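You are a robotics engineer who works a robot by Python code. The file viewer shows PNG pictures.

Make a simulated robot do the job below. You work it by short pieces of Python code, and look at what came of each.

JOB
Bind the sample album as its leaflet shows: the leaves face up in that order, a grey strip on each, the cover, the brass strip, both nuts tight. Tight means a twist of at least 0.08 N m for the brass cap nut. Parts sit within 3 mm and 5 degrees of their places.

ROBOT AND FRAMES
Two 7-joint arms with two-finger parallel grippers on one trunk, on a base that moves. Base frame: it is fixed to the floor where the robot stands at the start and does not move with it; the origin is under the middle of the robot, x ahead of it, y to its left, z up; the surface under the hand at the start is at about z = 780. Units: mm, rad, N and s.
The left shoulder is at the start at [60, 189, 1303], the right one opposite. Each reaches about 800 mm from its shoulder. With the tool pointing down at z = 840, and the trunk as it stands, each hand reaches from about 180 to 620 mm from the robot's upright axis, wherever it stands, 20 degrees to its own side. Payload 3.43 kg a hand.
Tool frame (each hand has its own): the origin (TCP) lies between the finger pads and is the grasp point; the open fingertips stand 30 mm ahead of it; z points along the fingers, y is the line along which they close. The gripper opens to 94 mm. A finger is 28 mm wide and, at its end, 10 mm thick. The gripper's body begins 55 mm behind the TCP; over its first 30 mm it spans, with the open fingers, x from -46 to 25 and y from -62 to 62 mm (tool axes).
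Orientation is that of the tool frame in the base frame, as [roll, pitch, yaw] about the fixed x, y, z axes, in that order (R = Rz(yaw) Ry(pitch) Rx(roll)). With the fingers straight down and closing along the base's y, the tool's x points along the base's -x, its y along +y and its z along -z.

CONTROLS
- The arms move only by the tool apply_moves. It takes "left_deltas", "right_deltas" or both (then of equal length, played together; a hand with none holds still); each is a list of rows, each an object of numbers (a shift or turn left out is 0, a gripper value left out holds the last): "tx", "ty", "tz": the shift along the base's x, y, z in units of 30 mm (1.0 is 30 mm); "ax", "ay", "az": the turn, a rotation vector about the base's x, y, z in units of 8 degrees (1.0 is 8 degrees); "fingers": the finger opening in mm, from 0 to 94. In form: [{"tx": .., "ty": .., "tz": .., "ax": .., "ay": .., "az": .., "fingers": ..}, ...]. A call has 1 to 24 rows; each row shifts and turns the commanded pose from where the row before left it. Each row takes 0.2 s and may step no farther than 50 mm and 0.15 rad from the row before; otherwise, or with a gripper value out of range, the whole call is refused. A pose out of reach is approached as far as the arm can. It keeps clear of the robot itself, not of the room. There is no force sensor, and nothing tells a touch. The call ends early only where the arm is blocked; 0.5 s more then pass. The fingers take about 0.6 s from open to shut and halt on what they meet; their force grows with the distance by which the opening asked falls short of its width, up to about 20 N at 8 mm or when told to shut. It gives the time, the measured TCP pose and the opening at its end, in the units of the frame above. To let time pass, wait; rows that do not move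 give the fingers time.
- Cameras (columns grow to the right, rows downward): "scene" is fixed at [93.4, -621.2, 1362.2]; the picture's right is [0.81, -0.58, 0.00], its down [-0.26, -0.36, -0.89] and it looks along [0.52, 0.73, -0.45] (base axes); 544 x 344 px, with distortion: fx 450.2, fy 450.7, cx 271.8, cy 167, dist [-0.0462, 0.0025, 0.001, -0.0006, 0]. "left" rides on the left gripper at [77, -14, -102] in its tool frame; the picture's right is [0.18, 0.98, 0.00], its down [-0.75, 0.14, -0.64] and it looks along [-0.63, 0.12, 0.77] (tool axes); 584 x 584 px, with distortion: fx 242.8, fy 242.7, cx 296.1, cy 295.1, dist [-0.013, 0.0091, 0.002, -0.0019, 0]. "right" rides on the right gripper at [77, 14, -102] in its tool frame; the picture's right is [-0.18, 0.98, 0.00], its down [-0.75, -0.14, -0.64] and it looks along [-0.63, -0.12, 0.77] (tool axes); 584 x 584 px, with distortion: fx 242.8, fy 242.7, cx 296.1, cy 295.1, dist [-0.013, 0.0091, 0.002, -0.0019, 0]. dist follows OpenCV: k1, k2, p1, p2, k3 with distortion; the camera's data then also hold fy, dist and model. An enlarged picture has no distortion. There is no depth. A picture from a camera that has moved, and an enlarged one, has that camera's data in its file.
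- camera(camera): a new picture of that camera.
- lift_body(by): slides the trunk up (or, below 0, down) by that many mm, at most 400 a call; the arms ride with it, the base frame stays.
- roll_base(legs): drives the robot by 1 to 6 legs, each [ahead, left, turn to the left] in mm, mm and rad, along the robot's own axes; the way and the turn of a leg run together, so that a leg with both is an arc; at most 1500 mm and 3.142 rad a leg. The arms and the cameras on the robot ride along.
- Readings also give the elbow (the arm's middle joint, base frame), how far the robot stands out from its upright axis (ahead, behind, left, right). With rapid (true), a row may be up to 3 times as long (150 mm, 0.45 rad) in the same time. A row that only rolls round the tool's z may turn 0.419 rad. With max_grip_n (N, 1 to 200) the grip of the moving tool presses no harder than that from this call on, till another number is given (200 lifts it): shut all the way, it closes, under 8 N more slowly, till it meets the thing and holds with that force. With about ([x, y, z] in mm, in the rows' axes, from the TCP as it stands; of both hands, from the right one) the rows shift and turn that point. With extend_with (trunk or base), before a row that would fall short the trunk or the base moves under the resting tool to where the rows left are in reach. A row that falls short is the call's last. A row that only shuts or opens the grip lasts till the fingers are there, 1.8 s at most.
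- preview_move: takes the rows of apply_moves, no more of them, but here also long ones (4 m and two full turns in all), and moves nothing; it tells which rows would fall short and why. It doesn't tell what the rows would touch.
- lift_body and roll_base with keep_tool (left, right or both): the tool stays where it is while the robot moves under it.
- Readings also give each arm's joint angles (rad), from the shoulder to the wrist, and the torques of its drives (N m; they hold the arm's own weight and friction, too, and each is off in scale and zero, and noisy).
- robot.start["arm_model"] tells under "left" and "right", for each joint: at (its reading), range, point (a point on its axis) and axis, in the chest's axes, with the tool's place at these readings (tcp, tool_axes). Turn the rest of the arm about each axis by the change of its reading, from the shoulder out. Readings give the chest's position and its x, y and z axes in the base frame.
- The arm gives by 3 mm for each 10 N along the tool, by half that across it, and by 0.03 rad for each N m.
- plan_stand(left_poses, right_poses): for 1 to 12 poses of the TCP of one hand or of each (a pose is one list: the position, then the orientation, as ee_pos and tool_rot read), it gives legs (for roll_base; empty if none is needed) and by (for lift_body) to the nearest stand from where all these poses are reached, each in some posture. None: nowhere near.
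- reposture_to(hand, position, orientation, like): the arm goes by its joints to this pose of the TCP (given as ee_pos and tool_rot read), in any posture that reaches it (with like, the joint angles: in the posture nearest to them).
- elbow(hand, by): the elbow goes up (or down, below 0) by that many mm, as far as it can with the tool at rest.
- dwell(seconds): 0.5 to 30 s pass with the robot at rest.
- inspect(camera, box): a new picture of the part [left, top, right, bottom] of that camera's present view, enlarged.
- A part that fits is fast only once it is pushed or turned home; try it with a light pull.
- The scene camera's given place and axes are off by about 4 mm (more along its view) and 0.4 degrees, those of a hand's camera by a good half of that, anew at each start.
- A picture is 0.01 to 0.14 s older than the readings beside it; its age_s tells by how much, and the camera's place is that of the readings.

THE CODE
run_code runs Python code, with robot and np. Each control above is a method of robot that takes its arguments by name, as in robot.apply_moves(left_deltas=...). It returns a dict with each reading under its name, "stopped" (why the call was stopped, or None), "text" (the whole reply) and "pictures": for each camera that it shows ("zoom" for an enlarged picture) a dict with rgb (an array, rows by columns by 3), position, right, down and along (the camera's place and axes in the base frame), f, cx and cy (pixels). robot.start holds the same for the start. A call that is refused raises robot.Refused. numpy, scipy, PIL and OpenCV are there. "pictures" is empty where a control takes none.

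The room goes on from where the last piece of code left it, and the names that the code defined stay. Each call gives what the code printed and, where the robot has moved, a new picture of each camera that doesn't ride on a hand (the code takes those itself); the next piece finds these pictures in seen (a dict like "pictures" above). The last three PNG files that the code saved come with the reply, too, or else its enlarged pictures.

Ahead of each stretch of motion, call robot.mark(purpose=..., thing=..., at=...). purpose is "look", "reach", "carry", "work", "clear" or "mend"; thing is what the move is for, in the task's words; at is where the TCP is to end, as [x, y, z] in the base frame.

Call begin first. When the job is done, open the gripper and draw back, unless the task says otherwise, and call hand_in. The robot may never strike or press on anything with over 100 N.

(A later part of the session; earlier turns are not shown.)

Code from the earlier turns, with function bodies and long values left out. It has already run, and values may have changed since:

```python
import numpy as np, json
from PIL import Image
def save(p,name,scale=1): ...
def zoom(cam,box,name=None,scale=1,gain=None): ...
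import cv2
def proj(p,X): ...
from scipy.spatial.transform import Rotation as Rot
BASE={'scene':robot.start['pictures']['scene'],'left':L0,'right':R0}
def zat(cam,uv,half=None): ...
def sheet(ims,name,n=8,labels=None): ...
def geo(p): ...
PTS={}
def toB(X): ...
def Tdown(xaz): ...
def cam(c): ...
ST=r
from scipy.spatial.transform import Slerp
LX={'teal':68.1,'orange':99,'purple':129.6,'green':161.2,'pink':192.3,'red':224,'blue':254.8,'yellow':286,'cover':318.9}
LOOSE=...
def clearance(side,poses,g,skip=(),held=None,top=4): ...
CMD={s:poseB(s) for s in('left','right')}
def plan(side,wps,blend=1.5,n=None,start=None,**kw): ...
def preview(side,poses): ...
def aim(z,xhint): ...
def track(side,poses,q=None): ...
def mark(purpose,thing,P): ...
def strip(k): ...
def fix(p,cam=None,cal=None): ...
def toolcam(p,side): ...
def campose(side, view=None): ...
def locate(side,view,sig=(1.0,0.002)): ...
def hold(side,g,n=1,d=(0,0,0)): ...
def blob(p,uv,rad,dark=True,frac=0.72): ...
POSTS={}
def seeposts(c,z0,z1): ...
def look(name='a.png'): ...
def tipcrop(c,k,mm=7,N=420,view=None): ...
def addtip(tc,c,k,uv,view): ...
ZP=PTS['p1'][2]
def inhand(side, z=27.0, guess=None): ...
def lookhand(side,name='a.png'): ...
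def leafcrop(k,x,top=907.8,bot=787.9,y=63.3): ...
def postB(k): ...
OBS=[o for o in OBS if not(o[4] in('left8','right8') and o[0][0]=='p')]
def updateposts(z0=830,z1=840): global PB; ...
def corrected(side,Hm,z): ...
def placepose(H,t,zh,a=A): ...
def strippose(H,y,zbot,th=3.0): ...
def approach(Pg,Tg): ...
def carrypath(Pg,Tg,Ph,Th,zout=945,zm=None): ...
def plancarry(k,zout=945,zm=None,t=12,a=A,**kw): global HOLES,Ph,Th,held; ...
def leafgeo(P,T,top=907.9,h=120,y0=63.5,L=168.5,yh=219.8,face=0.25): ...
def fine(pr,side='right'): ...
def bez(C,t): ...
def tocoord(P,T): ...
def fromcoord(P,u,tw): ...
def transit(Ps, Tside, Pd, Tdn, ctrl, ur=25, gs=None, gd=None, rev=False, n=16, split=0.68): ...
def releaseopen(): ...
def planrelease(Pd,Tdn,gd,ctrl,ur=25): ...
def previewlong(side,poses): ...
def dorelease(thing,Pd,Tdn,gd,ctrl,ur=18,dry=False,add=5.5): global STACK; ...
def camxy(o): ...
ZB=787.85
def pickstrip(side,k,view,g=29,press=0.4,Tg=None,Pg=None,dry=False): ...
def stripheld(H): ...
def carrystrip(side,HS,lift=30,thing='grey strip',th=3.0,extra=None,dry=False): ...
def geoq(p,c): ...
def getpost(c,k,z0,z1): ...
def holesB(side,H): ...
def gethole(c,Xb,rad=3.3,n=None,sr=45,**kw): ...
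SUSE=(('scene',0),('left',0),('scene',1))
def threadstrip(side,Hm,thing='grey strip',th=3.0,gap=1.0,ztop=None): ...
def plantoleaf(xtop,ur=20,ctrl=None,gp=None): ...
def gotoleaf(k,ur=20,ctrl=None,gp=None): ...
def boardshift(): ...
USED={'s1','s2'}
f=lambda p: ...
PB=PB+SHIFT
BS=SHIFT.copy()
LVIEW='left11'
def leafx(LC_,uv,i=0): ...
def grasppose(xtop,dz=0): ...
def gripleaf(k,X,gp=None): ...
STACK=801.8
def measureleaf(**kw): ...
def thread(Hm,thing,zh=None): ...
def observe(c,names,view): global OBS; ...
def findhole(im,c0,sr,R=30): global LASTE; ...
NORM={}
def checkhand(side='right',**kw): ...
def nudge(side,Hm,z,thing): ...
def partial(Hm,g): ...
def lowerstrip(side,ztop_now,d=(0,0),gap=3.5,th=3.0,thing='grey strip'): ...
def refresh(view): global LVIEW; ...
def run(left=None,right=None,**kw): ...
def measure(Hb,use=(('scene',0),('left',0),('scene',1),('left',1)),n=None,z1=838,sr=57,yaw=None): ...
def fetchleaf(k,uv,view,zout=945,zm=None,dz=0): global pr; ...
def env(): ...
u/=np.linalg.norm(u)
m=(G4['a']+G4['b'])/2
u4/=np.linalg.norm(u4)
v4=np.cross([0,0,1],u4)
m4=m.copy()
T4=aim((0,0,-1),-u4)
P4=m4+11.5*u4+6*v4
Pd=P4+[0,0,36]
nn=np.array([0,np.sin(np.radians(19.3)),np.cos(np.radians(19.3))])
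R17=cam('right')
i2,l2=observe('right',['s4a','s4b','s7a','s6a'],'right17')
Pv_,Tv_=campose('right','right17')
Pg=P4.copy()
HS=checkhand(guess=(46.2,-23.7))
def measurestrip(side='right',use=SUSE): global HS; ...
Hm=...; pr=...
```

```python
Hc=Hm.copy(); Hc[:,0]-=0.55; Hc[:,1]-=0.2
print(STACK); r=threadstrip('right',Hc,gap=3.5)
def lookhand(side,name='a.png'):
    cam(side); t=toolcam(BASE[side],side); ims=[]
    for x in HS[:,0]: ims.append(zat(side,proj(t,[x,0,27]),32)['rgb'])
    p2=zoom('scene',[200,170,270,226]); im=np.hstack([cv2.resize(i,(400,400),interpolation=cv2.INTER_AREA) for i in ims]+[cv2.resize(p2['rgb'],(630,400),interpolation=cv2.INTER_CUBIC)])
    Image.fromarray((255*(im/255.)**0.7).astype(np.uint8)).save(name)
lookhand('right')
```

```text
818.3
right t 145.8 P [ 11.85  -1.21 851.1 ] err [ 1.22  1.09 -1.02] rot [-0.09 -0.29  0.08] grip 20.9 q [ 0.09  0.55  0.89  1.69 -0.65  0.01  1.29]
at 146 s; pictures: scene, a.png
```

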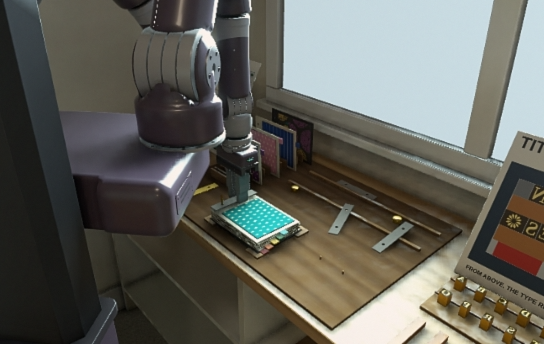

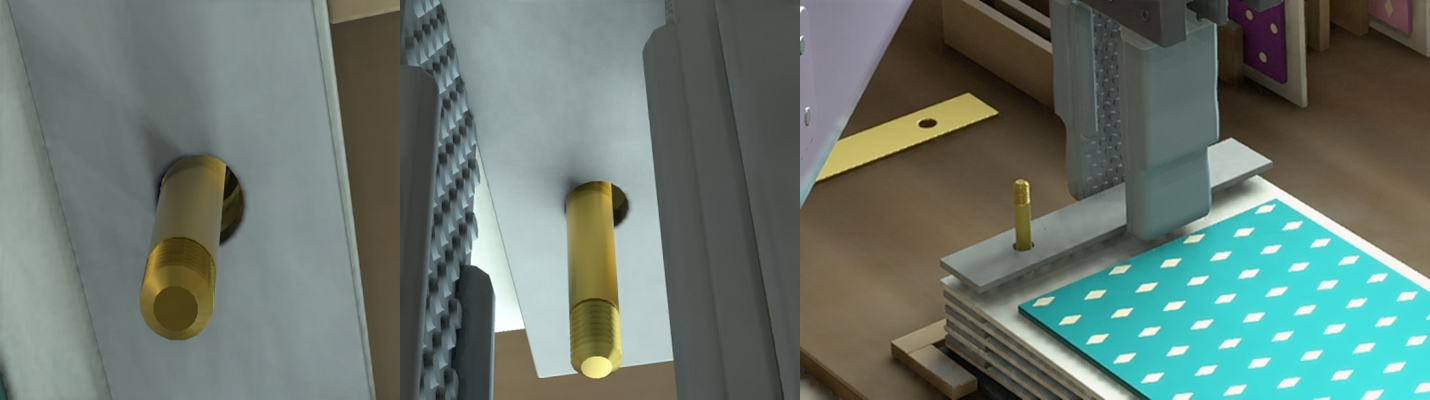

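```python
gotoleaf('blue')
ims,LC_=leafcrop('blue',LX['blue'],y=63.3+BS[1]); sheet(ims,'b.png'); look()
```

```text
20 every row is in reach [(('tip', 'stack'), np.float64(11.4), 0), (('tip', 'post2'), np.float64(13.8), 0), (('finger', 'post2'), np.float64(17.1), 0), (('tip', 'post1'), np.float64(31.0), 0), (('finger', 'post1'), np.float64(31.3), 0), (('tip', 'corners'), np.float64(36.7), 0)]
right t 150.7 P [252.51 -50.83 934.8 ] err [-0.07  0.75 -1.37] rot [ 0.28  0.06 -0.06] grip 16.3 q [ 0.89  1.05  0.74  0.73 -1.9  -1.34  0.6 ]
at 151 s; pictures: scene, b.png, a.png
```

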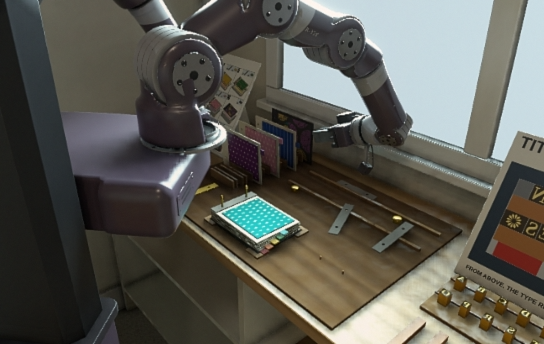

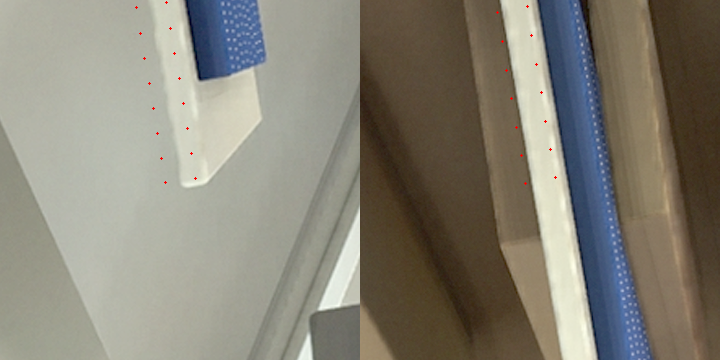

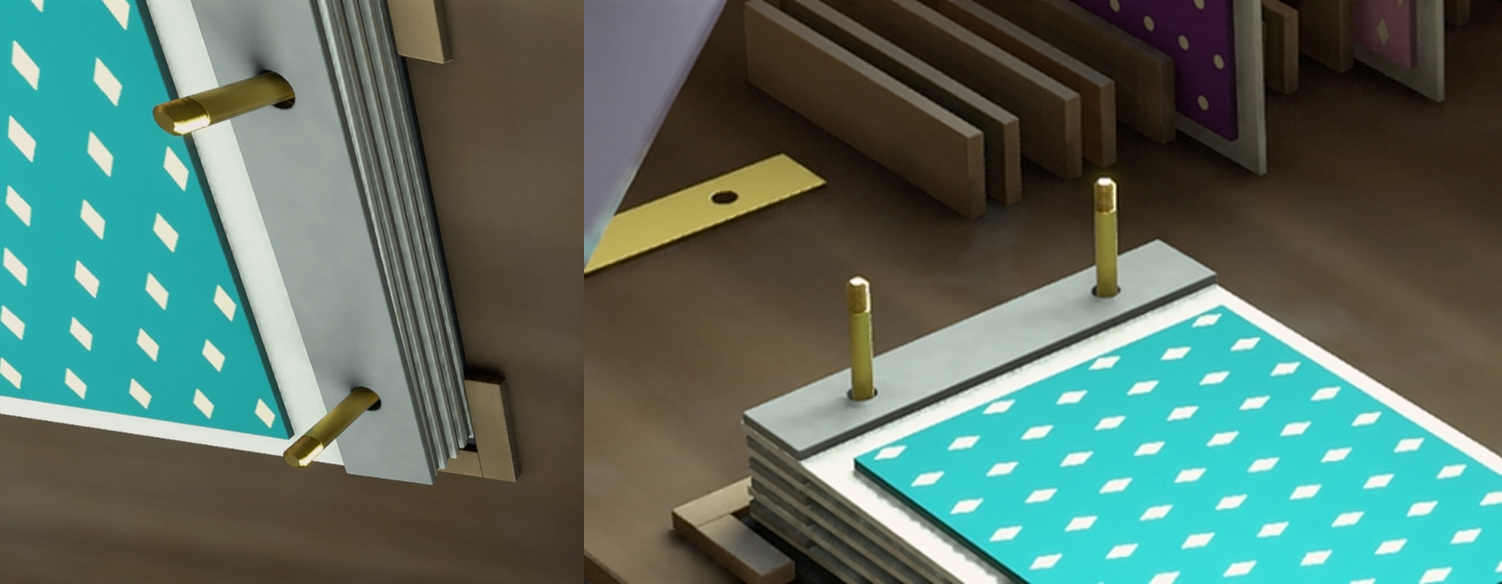

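```python
def refresh(view):
    global LVIEW
    cam('left'); i1,l1=observe('left',['s8a','s8b'],view)
    for k in('br1','br2'):
        (o,d),im,(p,uvf)=gethole('left',toB(PTS[k]),sr=27); q=fix(p); cc,e=blob(p,proj(q,PTS[k]),3.5*p['f']/((PTS[k]-q['position'])@q['along']),frac=0.45)
        if e is not None: OBS.append([k,'left',geo(p),cc,view])
    locate('left',view); LVIEW=view
    return updateposts(min(STACK+6,836),839.5)
Hm=fetchleaf('blue',(193,185),'left18',945,950)
```

```text
left18 n 3 cost 1.1 TCP [-16.63 138.54 905.15] corr [0.16 0.48 0.49] [ 0.   -0.04  0.15] vs cmd [ 0.37 -1.46  0.15] [0.19 0.   0.21]
scene 0 0.46 2.5; left 0 0.74 2.45; scene 1 0.7 2.6; left 1 1.26 2.45; 
posts [-34.82  -1.89  35.05  -1.69] spacing 69.88
corner [253.79  61.4  908.36]
8 every row is in reach [(('body', 'pink'), np.float64(10.2), 7), (('body', 'cover'), np.float64(15.1), 7), (('cam', 'rail1'), np.float64(30.4), 7), (('cam', 'rail2'), np.float64(30.5), 7), (('cam', 'board'), np.float64(32.7), 7), (('finger', 'pink'), np.float64(34.0), 5)]
right t 153.1 P [253.86  85.72 878.9 ] err [ 0.87 -1.78 -1.56] rot [ 0.06 -0.13  0.09] grip 9.0 q [ 0.6   1.27  0.66  0.6  -1.67 -1.17  0.62]
21 [  30.67 -130.54  884.32] every row is in reach
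[(('held', 'post2'), np.float64(5.5), 19), (('held', 'post1'), np.float64(5.5), 19), (('held', 'board'), np.float64(22.2), 0), (('body', 'cover'), np.float64(27.1), 0), (('body', 'pink'), np.float64(27.2), 0), (('held', 'pink'), np.float64(27.5), 8), (('body', 'stack'), np.float64(29.7), 19)]
[(('held', 'post2'), np.float64(20.1), 28), (('held', 'board'), np.float64(22.2), 0), (('held', 'post1'), np.float64(25.9), 31), (('body', 'cover'), np.float64(27.1), 0), (('body', 'pink'), np.float64(27.2), 0)]
right t 157.7 P [  31.37 -133.57  885.1 ] err [ 0.7  -3.02  0.78] rot [-0.14 -0.05 -0.03] grip 9.0 q [ 1.16  1.11  0.78  1.11 -2.4  -1.48  1.74]
left post 0 -0.36 2.35
left post 1 -0.3 2.4
off [ 0.58  0.25  0.58 -0.28] z [856.61 856.56] planned [856.7 856.7] res [ 0.08  0.22 -0.29 -0.34 -0.26  0.1   0.2  -0.07 -0.06  0.  ]
at 158 s; pictures: scene, b.png, a.png
```

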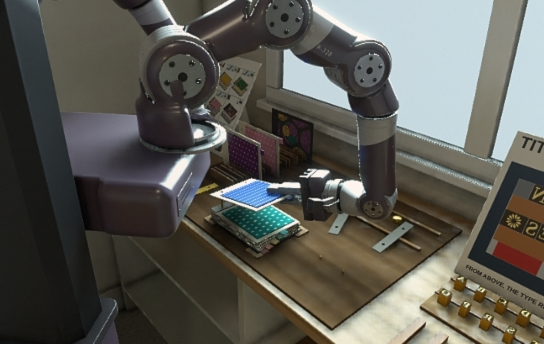

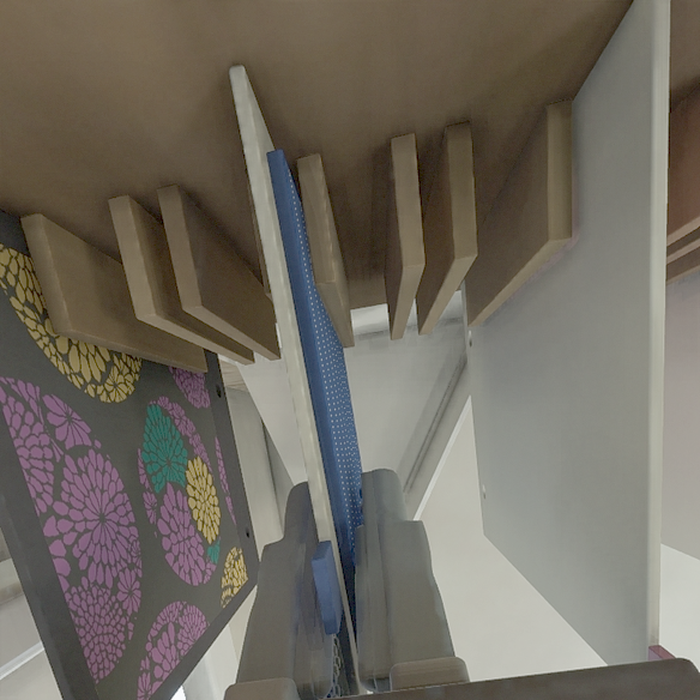

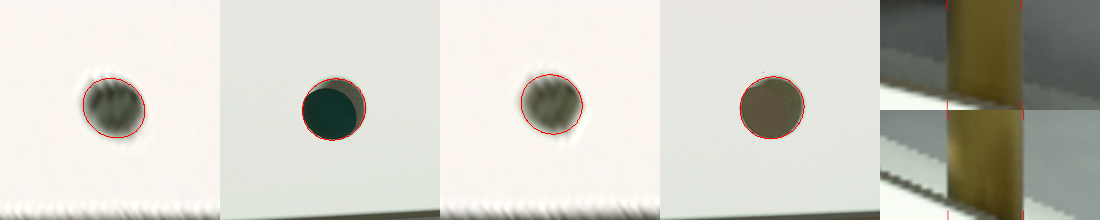

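```python
r=thread(partial(Hm,0.8),'blue leaf')
def tilted(k,depth=25.6,du=0):
    c,d=strip(k); d=d*np.sign(d[0]); v=np.cross([0,0,1],d); v/=np.linalg.norm(v); n=np.cross(d,v); NORM[k]=n
    return c+du*d+depth*n,aim(-n,-d)
P6,T6=tilted('s6'); Pd=P6-33*T6[:,2]; print(P6,T6[:,2],strip('s6'))
for ur in(18,25,32):
    pr=dorelease('blue leaf',Pd,T6,30,[(40,-235,915),(170,-190,925)],ur,dry=True)
print(track('right',pr)[3:])
```

```text
right t 159.3 P [  30.04 -130.63  856.5 ] err [-0.95 -0.08  2.46] rot [-0.13  0.07  0.02] grip 9.0 q [ 1.16  1.23  0.74  1.02 -2.4  -1.48  1.74]
[ 161.11 -192.04  821.47] [ 0.08  0.03 -1.  ] (array([ 163.06, -191.24,  795.95]), array([0.92, 0.38, 0.08]))
2 19 every row is in reach [(('tip', 'stack'), np.float64(3.9), 1), (('finger', 'stack'), np.float64(4.7), 1), (('body', 'stack'), np.float64(15.7), 0), (('tip', 's6'), np.float64(19.3), 20)] [(('tip', 's6'), np.float64(19.3), 13), (('tip', 'stack'), np.float64(22.0), 0), (('tip', 'rail1'), np.float64(31.7), 13), (('tip', 'board'), np.float64(35.5), 13)]
NOT RUN
2 20 every row is in reach [(('tip', 'stack'), np.float64(3.9), 1), (('finger', 'stack'), np.float64(4.7), 1), (('body', 'stack'), np.float64(15.7), 0), (('tip', 's6'), np.float64(19.3), 21)] [(('tip', 's6'), np.float64(19.3), 14), (('tip', 'stack'), np.float64(22.2), 0), (('tip', 'rail1'), np.float64(31.7), 14), (('tip', 'board'), np.float64(35.5), 14)]
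NOT RUN
2 22 every row is in reach [(('tip', 'stack'), np.float64(3.9), 1), (('finger', 'stack'), np.float64(4.7), 1), (('body', 'stack'), np.float64(15.7), 0), (('tip', 's6'), np.float64(19.3), 23)] [(('tip', 's6'), np.float64(19.3), 15), (('tip', 'stack'), np.float64(26.4), 0), (('tip', 'rail1'), np.float64(31.7), 15), (('tip', 'board'), np.float64(35.5), 15)]
NOT RUN
[[ 1.22  1.55  0.09  1.45 -2.45 -1.42  1.69  0.    0.41]
 [ 1.27  1.55  0.08  1.41 -2.51 -1.45  1.71  0.    0.36]
 [ 1.32  1.56  0.08  1.36 -2.56 -1.49  1.73  0.    0.31]
 [ 1.35  1.53  0.08  1.39 -2.57 -1.45  1.71  0.    0.29]
 [ 1.37  1.44  0.08  1.53 -2.53 -1.3   1.63  0.    0.33]
 [ 1.39  1.36  0.06  1.67 -2.47 -1.15  1.53  0.    0.4 ]
 [ 1.4   1.28  0.06  1.79 -2.38 -1.01  1.42  0.    0.49]
 [ 1.4   1.2   0.08  1.91 -2.25 -0.88  1.28  0.    0.53]
 [ 1.4   1.09  0.15  1.98 -2.09 -0.77  1.1   0.    0.59]
 [ 1.39  0.93  0.34  1.97 -1.89 -0.69  0.9   0.    0.59]
 [ 1.36  0.75  0.58  1.92 -1.67 -0.64  0.7   0.    0.64]
 [ 1.33  0.57  0.8   1.88 -1.43 -0.61  0.5   0.    0.69]
 [ 1.27  0.48  0.89  1.89 -1.13 -0.62  0.24  0.    0.67]
 [ 1.19  0.43  0.93  1.93 -0.81 -0.66 -0.    0.    0.63]
 [ 1.08  0.41  0.95  1.96 -0.51 -0.72 -0.2   0.    0.61]
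 [ 0.94  0.42  0.94  1.95 -0.23 -0.72 -0.34  0.    0.62]
 [ 0.84  0.46  0.85  1.91 -0.04 -0.57 -0.43  0.    0.66]
 [ 0.8   0.54  0.74  1.84  0.01 -0.34 -0.46  0.    0.73]
 [ 0.8   0.64  0.64  1.75 -0.06 -0.12 -0.39  0.    0.82]
 [ 0.8   0.94  0.21  1.89 -1.2  -0.03  0.75  0.    0.66]
 [ 0.81  1.12 -0.1   2.01 -2.25 -0.04  1.79  0.    0.35]]
at 159 s; pictures: scene, a.png
```

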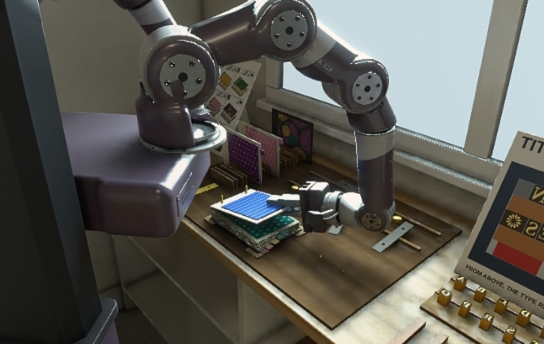

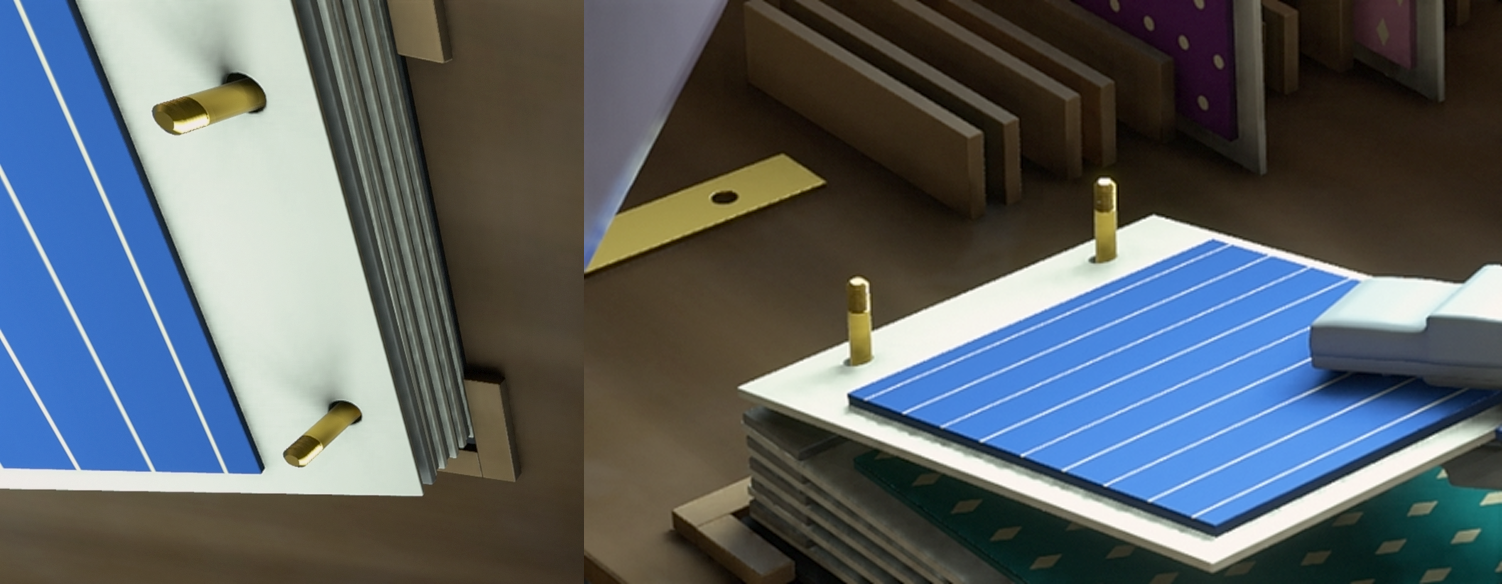

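```python
pr=planrelease(Pd,T6,30,[(40,-235,915),(170,-190,925)],22)
ext=pr[2:]+[(P6,T6,30),(P6+[0,0,35],T6,30),(np.array([80,-90,895]),Slerp([0,1],Rot.from_matrix([T6,Tdown(180)]))(0.6).as_matrix(),30),(np.array([0,0,885.]),Tdown(180),30)]
txt=preview('right',ext); print(len(ext),txt)
if 'every row' in txt:
    pr=dorelease('blue leaf',Pd,T6,30,[(40,-235,915),(170,-190,925)],22)
    R19=cam('right'); save(R19,'b.png',1.4); look('c.png')
    i2,l2=observe('right',['s6a','s6b','s8a','s8b','s7a','s7b'],'right19'); locate('right','right19'); sheet(i2,'a.png',9,l2)
```

```text
23 every row is in reach
2 19 every row is in reach [(('tip', 'stack'), np.float64(3.9), 1), (('finger', 'stack'), np.float64(4.7), 1), (('body', 'stack'), np.float64(15.7), 0), (('tip', 's6'), np.float64(19.3), 20)] [(('tip', 's6'), np.float64(19.3), 13), (('tip', 'stack'), np.float64(23.2), 0), (('tip', 'rail1'), np.float64(31.7), 13), (('tip', 'board'), np.float64(35.5), 13)]
right t 165.5 P [ 157.   -193.46  858.4 ] err [-1.61 -0.38  4.04] rot [-0.38 -0.08  0.29] grip 30.3 q [ 0.81  1.17 -0.1   2.   -1.58 -0.03  1.12]
right19 n 4 cost 1.4 TCP [ 157.99 -193.39  856.71] corr [ 0.39  0.94 -0.43] [-0.   -0.1   0.07] vs cmd [-0.62 -0.3   2.35] [-0.16 -0.11  0.12]
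at 166 s; pictures: scene, b.png, c.png, a.png
```

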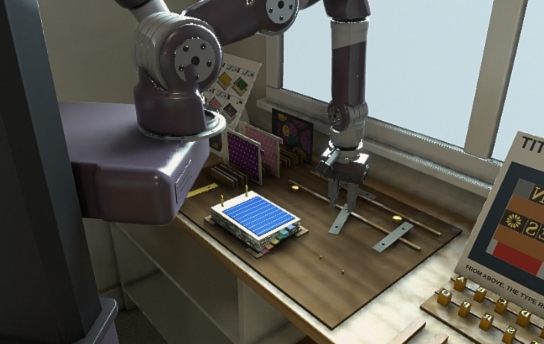

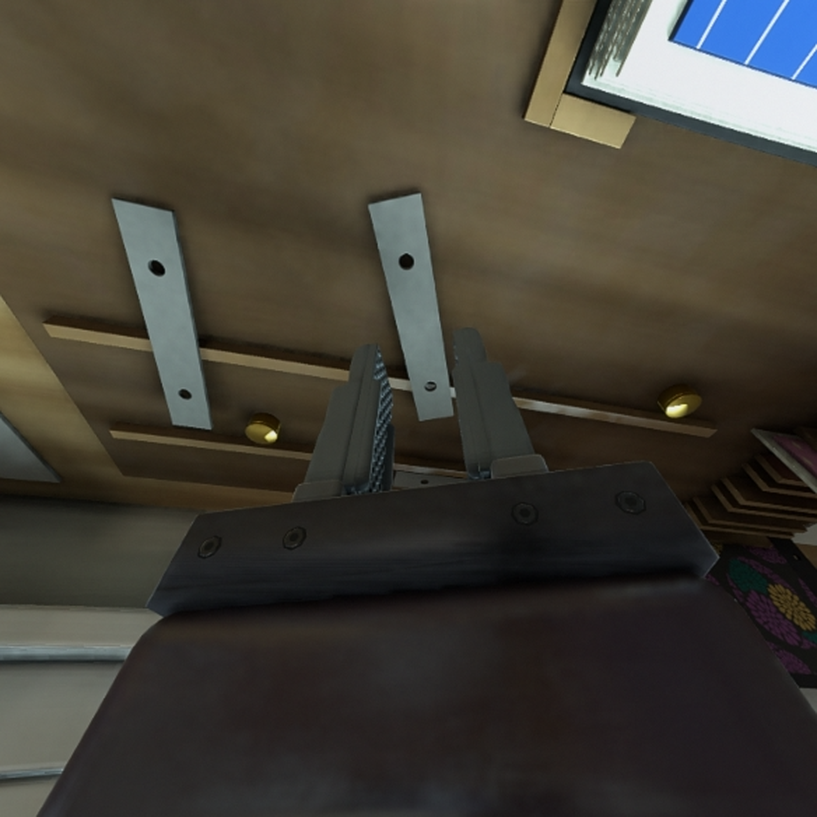

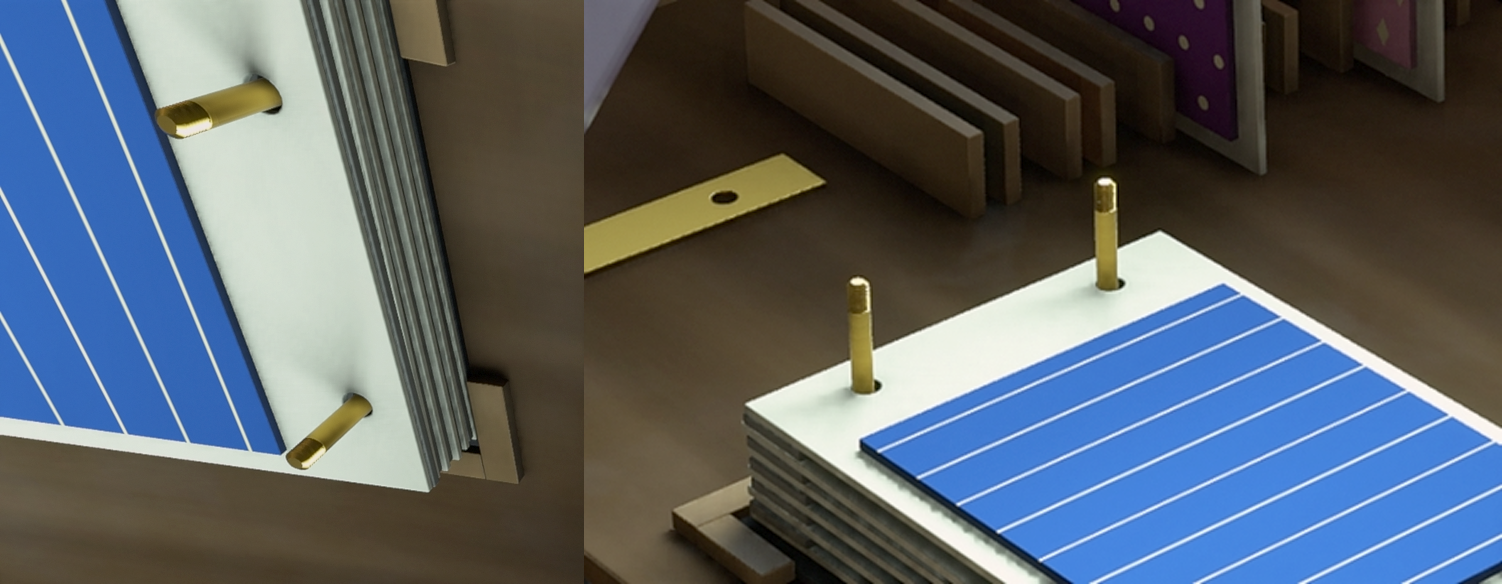

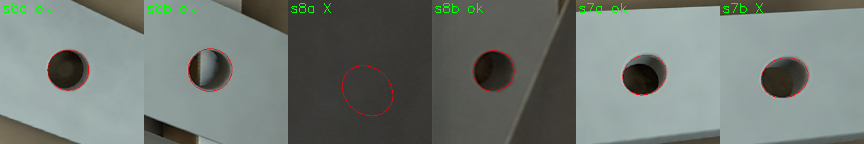

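```python
print(ST['chest position'])
def pick2(k,view,Pg,Tg,w=(0.3,0.6,0.8),g=30,guess=None,z=27.0):
    Pv_,Tv_=campose('right',view); CMD['right']=(CMD['right'][0]+(Pv_-CMD['right'][0])*np.array(w),Tv_)
    pr=plan('right',[(Pg-10*Tg[:,2],Tg,g,.33),(Pg,Tg,g,.11)],blend=1.3); txt=preview('right',pr); print(txt)
    if 'every row' not in txt: return
    mark('reach','grey strip',Pg); run(right=pr+[(Pg,Tg,g),(Pg,Tg,0),(Pg,Tg,0)]); cam('right')
    H=checkhand(guess=guess,z=z); USED.add(k); LOOSE.pop(k,None); return H
HS=pick2('s6','right19',P6,T6,z=25.6)
```

```text
[180.6, 53.7, 1222.4]
every row is in reach
right t 167.9 P [ 162.13 -192.33  821.5 ] err [ 1.01 -0.28  0.03] rot [ 0.22 -0.14  0.16] grip 21.1 q [ 0.81  1.16  0.13  1.77 -1.48 -0.04  1.01]
in hand [ 36.42  -0.01  25.6  -34.09  -0.01  25.6 ] spacing 70.51 z by spacing 24.47
at 168 s; pictures: scene, a.png
```

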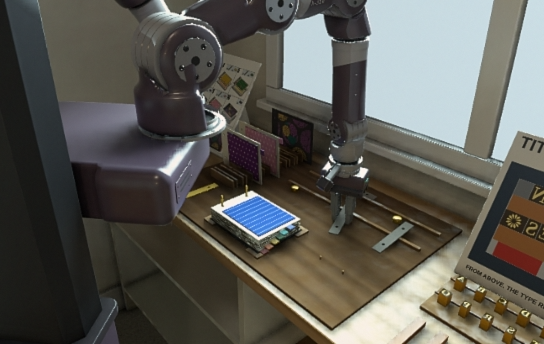

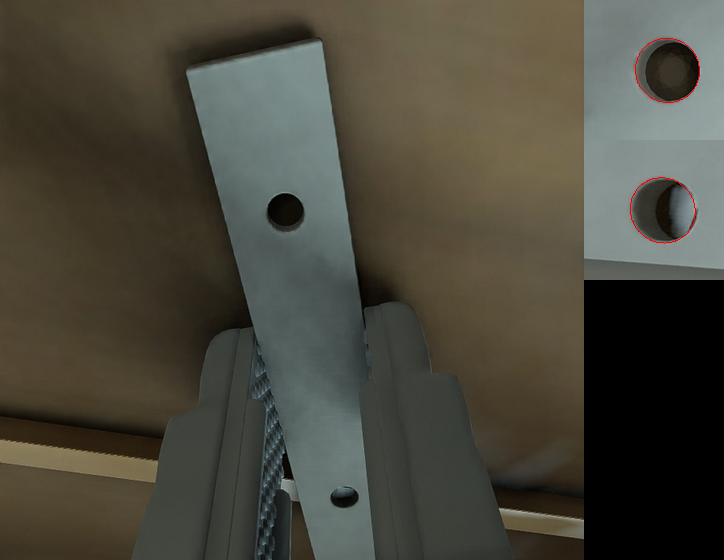

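```python
def measurestrip(side='right',use=SUSE):
    global HS
    cam(side); HS,_=inhand(side,z=HS[:,2].mean(),guess=HS[:,0]); pv=seeposts('scene',min(STACK+6,835),839)
    if use!=SUSE: POSTS['scene',1]=POSTS['scene',0]
    P,T=campose(side); X=P+HS@T.T; X=X[np.argsort(X[:,0])]; print('by hand camera',(X-PB).ravel()); d=X[1]-X[0]
    Hm=measure(X,use,yaw=np.arctan2(d[1],d[0]))
    a_=np.array(Image.open('a.png')); Image.fromarray(np.hstack([a_,cv2.resize(np.vstack(pv),(220,220)),tipcrop(side,0,N=220)[0]])).save('a.png'); return Hm
pr=carrystrip('right',HS); Hm=measurestrip()
```

```text
11 every row is in reach [(('held', 'post1'), np.float64(4.2), 18), (('held', 'post2'), np.float64(4.2), 18), (('held', 'stack'), np.float64(9.0), 4), (('tip', 'post2'), np.float64(10.2), 13), (('held', 'rail1'), np.float64(19.4), 0), (('tip', 'rail1'), np.float64(19.6), 0)]
right t 170.7 P [  2.41  -1.24 882.3 ] err [0.42 0.63 2.13] rot [-0.21 -0.    0.22] grip 21.1 q [ 0.07  0.52  0.84  1.78 -0.79  0.01  1.45]
in hand [ 36.71   0.18  24.47 -32.96   0.09  24.47] spacing 69.67 z by spacing 24.83
scene post 0 -0.16 2.45
scene post 1 -0.06 2.65
by hand camera [ -0.53   0.66 856.75  -0.53   0.9  856.66]
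left post 0 -0.4 2.35
left post 1 1.1 2.6
off [1.27 2.   1.27 2.11] z [857.76 857.62] planned [856.75 856.66] res [-0.49  0.39 -0.16 -0.64  0.31  0.11 -0.16 -0.47]
at 171 s; pictures: scene, a.png
```

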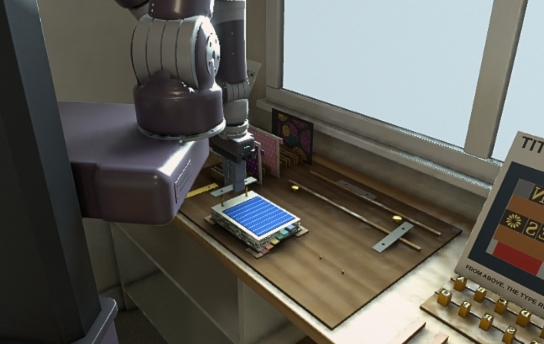

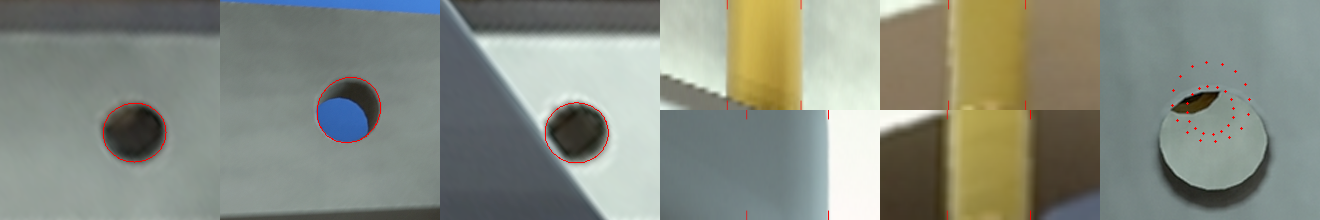

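```python
def settle(side,Hm,gain=0.7,ztop=None,thing='grey strip'):
    z=Hm[:,2].mean(); ztop=ztop or ZP+5.8
    Pa,Ta=corrected(side,partial(Hm,gain),z-0.8); Pb=Pa-[0,0,max(z-0.8-ztop,0.5)]
    pr=plan(side,[(Pa,Ta,None,.1),(Pb,Ta,None,.08)],blend=0.6); mark('carry',thing,Pb); return run(**{side:pr})
r=settle('right',Hm); Hm=measurestrip()
```

```text
right t 171.5 P [  1.48  -2.57 877.4 ] err [0.39 0.75 1.42] rot [-0.21 -0.12  0.28] grip 21.1 q [ 0.07  0.51  0.89  1.74 -0.79  0.01  1.45]
in hand [ 36.54   0.01  24.83 -33.27   0.06  24.83] spacing 69.81 z by spacing 24.93
scene post 0 -0.1 2.5
scene post 1 -0.04 2.65
by hand camera [  1.12  -1.77 852.31   1.12  -1.37 852.3 ]
left post 0 -0.34 2.4
left post 1 -1.7 2.65
off [ 0.18 -0.43  0.18 -0.23] z [852.57 852.43] planned [852.31 852.3 ] res [-0.63  0.22 -0.13 -0.43  0.5   0.11 -0.16 -0.74]
at 172 s; pictures: scene, a.png
```

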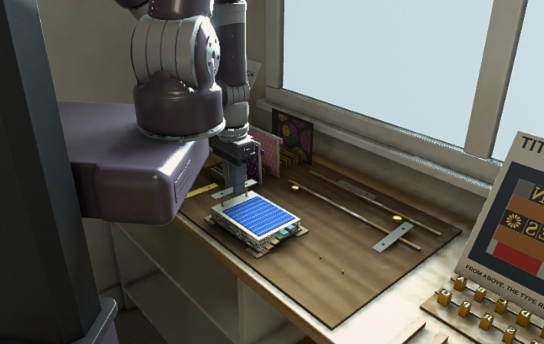

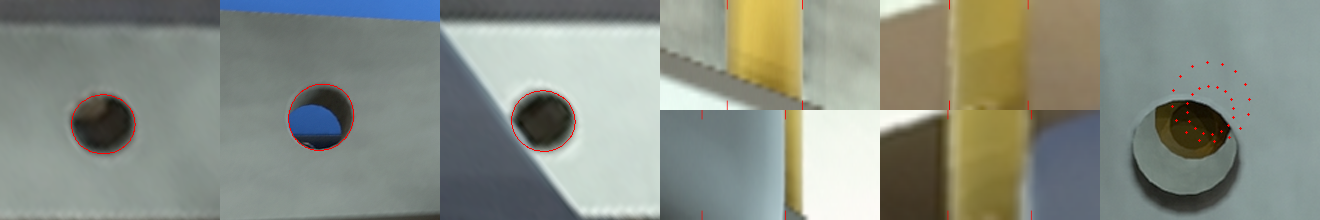

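```python
def lowerstrip(side,ztop_now,d=(0,0),gap=3.5,thing='grey strip'):
    P,T=CMD[side]; th=max(30-HS[:,2].mean(),3.0 if thing=='grey strip' else 0); Pe=P+[d[0],d[1],STACK+gap+th-ztop_now]; Pm=P+[d[0],d[1],-1.0]; Pn=P+[d[0],d[1],-7]
    wp=[(Pm,T,None,.06)]+([(Pn,T,None,.1)] if Pn[2]>Pe[2] else [])+[(Pe,T,None,.16)]
    mark('carry',thing,Pe); r=run(**{side:plan(side,wp,blend=0.8)}); lookhand(side); return r
print(STACK); r=lowerstrip('right',852.5,(0,0.15))
```

```text
823.8
right t 173.0 P [  0.75  -2.9  857.9 ] err [-0.34  0.27  2.05] rot [-0.21 -0.    0.28] grip 21.1 q [ 0.07  0.52  1.    1.62 -0.79  0.01  1.45]
at 173 s; pictures: scene, a.png
```

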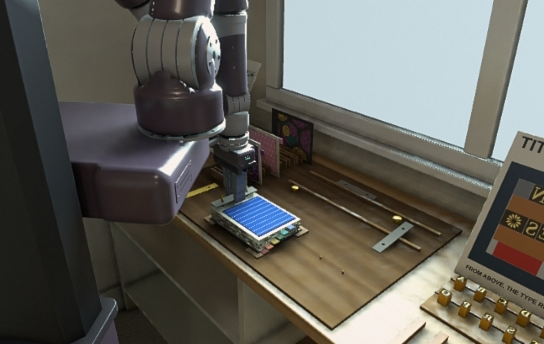

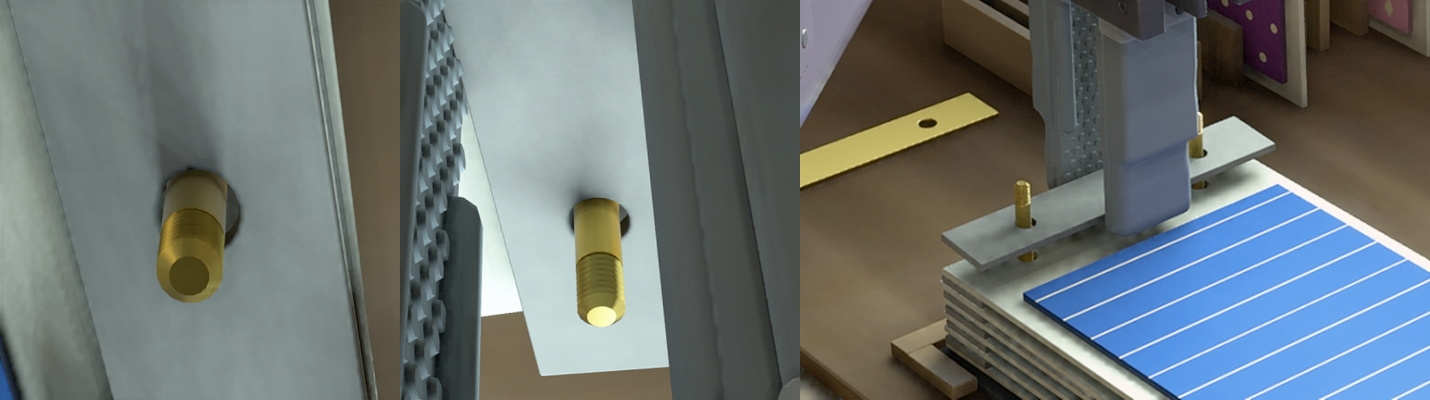

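```python
gotoleaf('purple',ctrl=[(110,-110,965),(35,-35,935)])
ims,LC_=leafcrop('purple',LX['purple'],y=63.3+BS[1]); sheet(ims,'b.png'); look()
```

```text
19 every row is in reach [(('tip', 'stack'), np.float64(10.3), 0), (('tip', 'post2'), np.float64(20.0), 1), (('tip', 'post1'), np.float64(22.2), 0), (('finger', 'post2'), np.float64(24.4), 0), (('finger', 'post1'), np.float64(25.8), 0), (('body', 'lefthand'), np.float64(39.2), 0)]
right t 177.6 P [128.02 -51.5  937.6 ] err [0.64 0.08 1.43] rot [ 0.29 -0.11  0.15] grip 16.4 q [ 0.94  0.64  1.28  0.91 -1.87 -1.27  0.29]
at 178 s; pictures: scene, b.png, a.png
```

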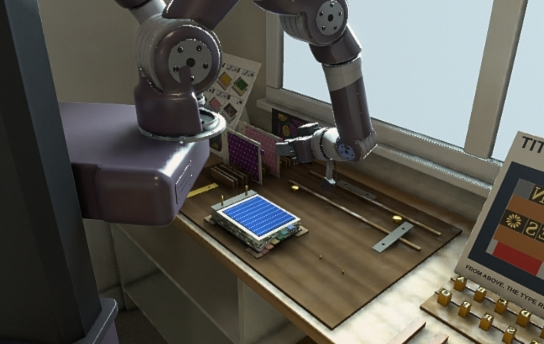

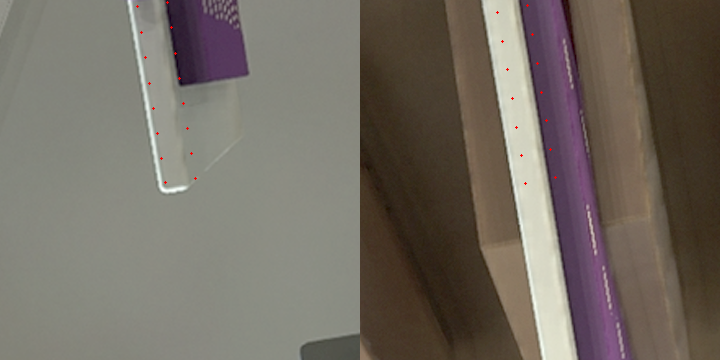

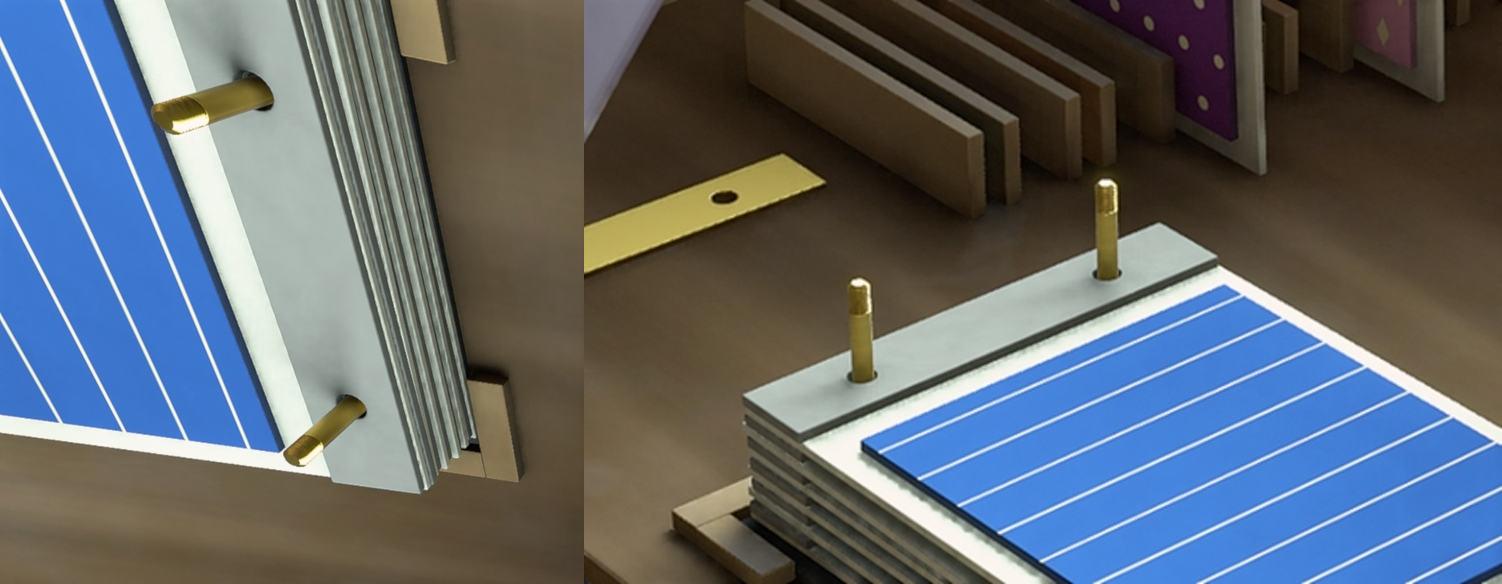

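```python
Hm=fetchleaf('purple',(173,190),'left20',955,955)
```

```text
left20 n 3 cost 1.0 TCP [-16.72 138.62 905.09] corr [0.18 0.4  0.47] [ 0.   -0.04  0.14] vs cmd [ 0.28 -1.38  0.09] [0.18 0.01 0.21]
scene 0 -0.3 2.45; left 0 -0.4 2.4; scene 1 -0.2 2.55; left 1 -0.56 2.4; 
posts [-34.98  -2.6   34.89  -2.28] spacing 69.79
corner [130.3   61.4  908.51]
8 every row is in reach [(('body', 'pink'), np.float64(12.7), 7), (('cam', 'board'), np.float64(32.9), 7), (('finger', 'pink'), np.float64(36.4), 7), (('cam', 'corners'), np.float64(36.7), 7), (('cam', 'stack'), np.float64(37.0), 6), (('tip', 'pink'), np.float64(41.2), 7)]
right t 180.0 P [129.42  87.76 879.2 ] err [-0.08  0.26 -1.41] rot [-0.41  0.08  0.1 ] grip 9.4 q [ 0.54  0.89  1.23  0.75 -1.48 -1.14  0.27]
22 [  31.24 -129.52  883.97] every row is in reach
[(('held', 'post1'), np.float64(5.1), 20), (('held', 'post2'), np.float64(5.1), 20), (('held', 'board'), np.float64(21.0), 0), (('body', 'stack'), np.float64(24.9), 20), (('body', 'pink'), np.float64(25.4), 0), (('held', 'stack'), np.float64(27.9), 20), (('tip', 'stack'), np.float64(39.1), 20)]
[(('held', 'post1'), np.float64(19.5), 33), (('held', 'board'), np.float64(21.0), 0), (('held', 'post2'), np.float64(21.9), 22), (('body', 'pink'), np.float64(25.4), 0), (('cam', 'stack'), np.float64(40.2), 0)]
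right t 184.9 P [  31.08 -132.33  884.8 ] err [-0.16 -2.81  0.83] rot [-0.19 -0.07  0.43] grip 9.4 q [ 1.16  1.13  0.89  0.94 -2.4  -1.5   1.77]
left post 0 -0.4 2.35
left post 1 -0.3 2.4
off [ 0.29 -2.64  0.29 -3.19] z [855.76 855.84] planned [856.7 856.7] res [ 0.12  0.21 -0.29 -0.19 -0.27 -0.03  0.23 -0.04  0.09  0.  ]
at 185 s; pictures: scene, b.png, a.png
```

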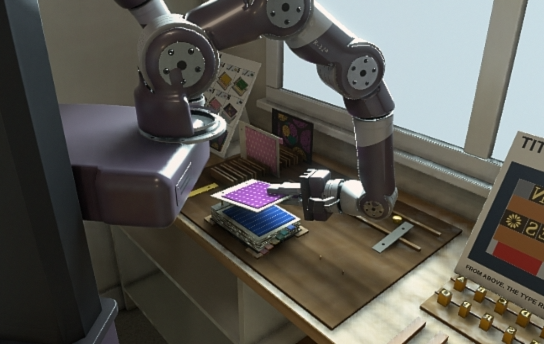

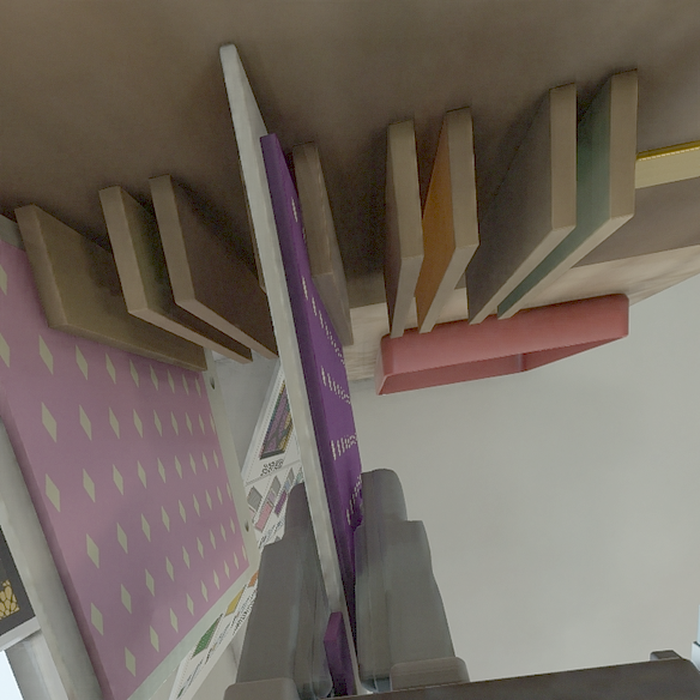

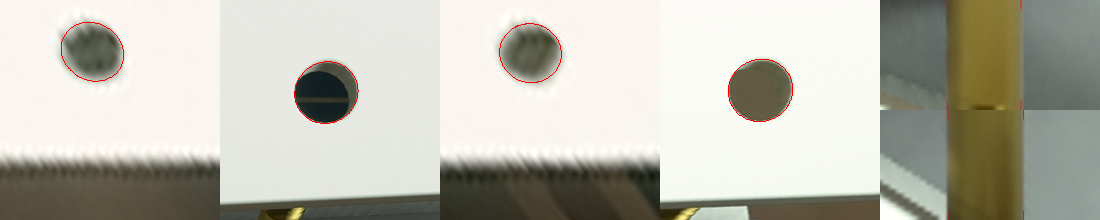

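```python
r=thread(partial(Hm,0.85),'purple leaf')
P7,T7=tilted('s7',25.8,-14.5); Pd=P7-33*T7[:,2]; print(P7,T7[:,2],strip('s7'))
LOOSE['s7']=((132,252),(-323,-301),(780,806))
for ur in(18,24,30):
    pr=planrelease(Pd,T7,30,[(40,-240,915),(170,-290,930)],ur)
    ext=pr[2:]+[(P7,T7,30),(np.array([80,-120,895]),Slerp([0,1],Rot.from_matrix([T7,Tdown(180)]))(0.6).as_matrix(),30),(np.array([0,0,885.]),Tdown(180),30)]
    print(ur,len(ext),previewlong('right',ext)[:220])
print(clearance('right',[(P7,T7)],30))
```

```text
right t 186.4 P [  31.83 -128.59  860.3 ] err [ 0.01 -1.55  0.33] rot [-0.19 -0.08  0.05] grip 9.4 q [ 1.15  1.23  0.85  0.88 -2.39 -1.5   1.77]
[ 173.04 -313.7   822.  ] [ 0.13 -0.   -0.99] (array([ 190.66, -313.93,  798.22]), array([ 0.99, -0.01,  0.13]))
18 22 every row is in reach
24 23 every row is in reach
30 24 every row is in reach
[(('tip', 's7'), np.float64(2.1), 0), (('tip', 'board'), np.float64(2.6), 0), (('tip', 'rail1'), np.float64(5.0), 0), (('finger', 's7'), np.float64(14.2), 0)]
at 186 s; pictures: scene, a.png
```

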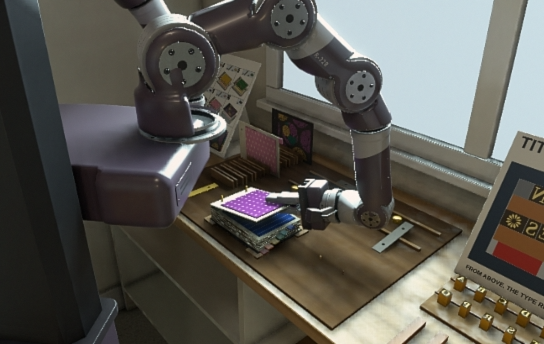

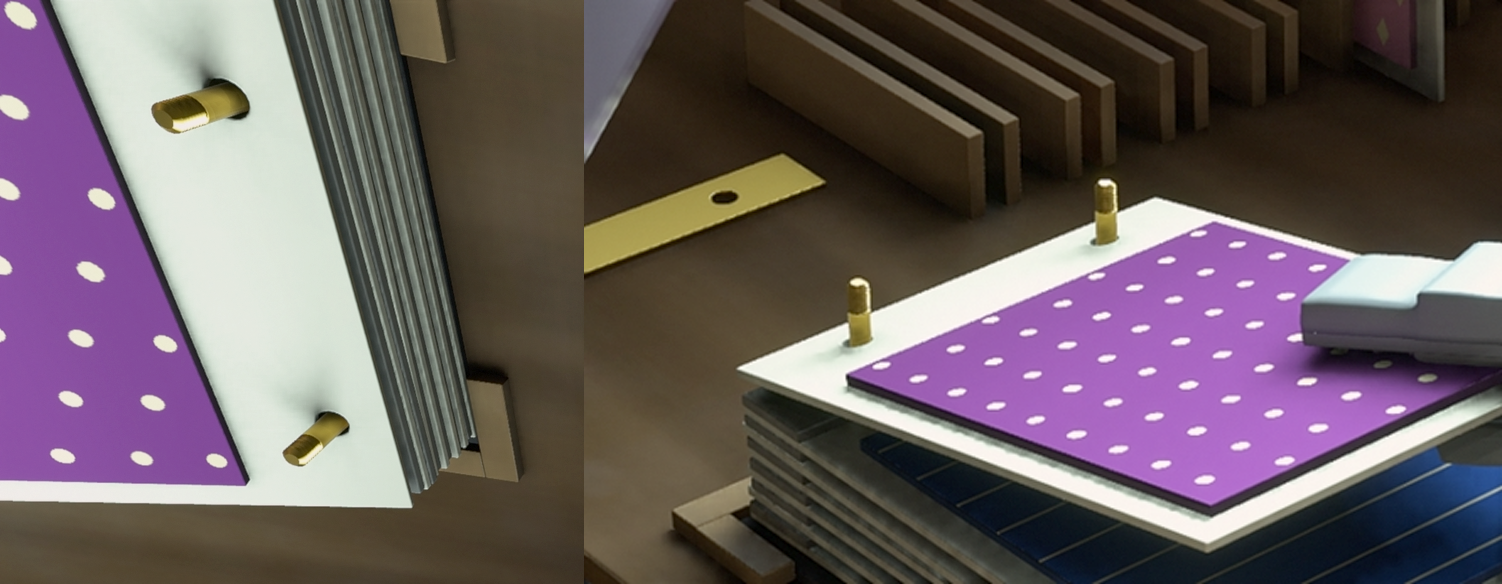

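```python
pr=dorelease('purple leaf',Pd,T7,30,[(40,-240,915),(170,-290,930)],22)
R21=cam('right'); save(R21,'b.png',1.4); look('c.png')
i2,l2=observe('right',['s7a','s7b','s8a','s8b'],'right21'); locate('right','right21'); sheet(i2,'a.png',9,l2); print(ST['chest position'])
```

```text
2 20 every row is in reach [(('tip', 'stack'), np.float64(3.9), 1), (('finger', 'stack'), np.float64(4.6), 1), (('body', 'stack'), np.float64(12.2), 0), (('tip', 's7'), np.float64(17.4), 21)] [(('tip', 's7'), np.float64(17.4), 14), (('tip', 'stack'), np.float64(20.1), 0), (('tip', 'rail1'), np.float64(31.6), 14), (('tip', 'board'), np.float64(35.4), 14)]
right t 192.5 P [ 166.38 -308.41  863.8 ] err [-2.52  5.23  9.06] rot [-1.68 -1.26  0.96] grip 30.5 q [ 1.1   1.12 -0.04  1.91 -1.57 -0.02  1.22]
right21 n 4 cost 4.6 TCP [ 166.39 -308.54  864.42] corr [ 1.49 -1.11 -2.15] [0.03 0.03 0.06] vs cmd [-2.51  5.1   9.68] [-1.64 -1.23  0.86]
[180.9, 53.7, 1215.4]
at 193 s; pictures: scene, b.png, c.png, a.png
```

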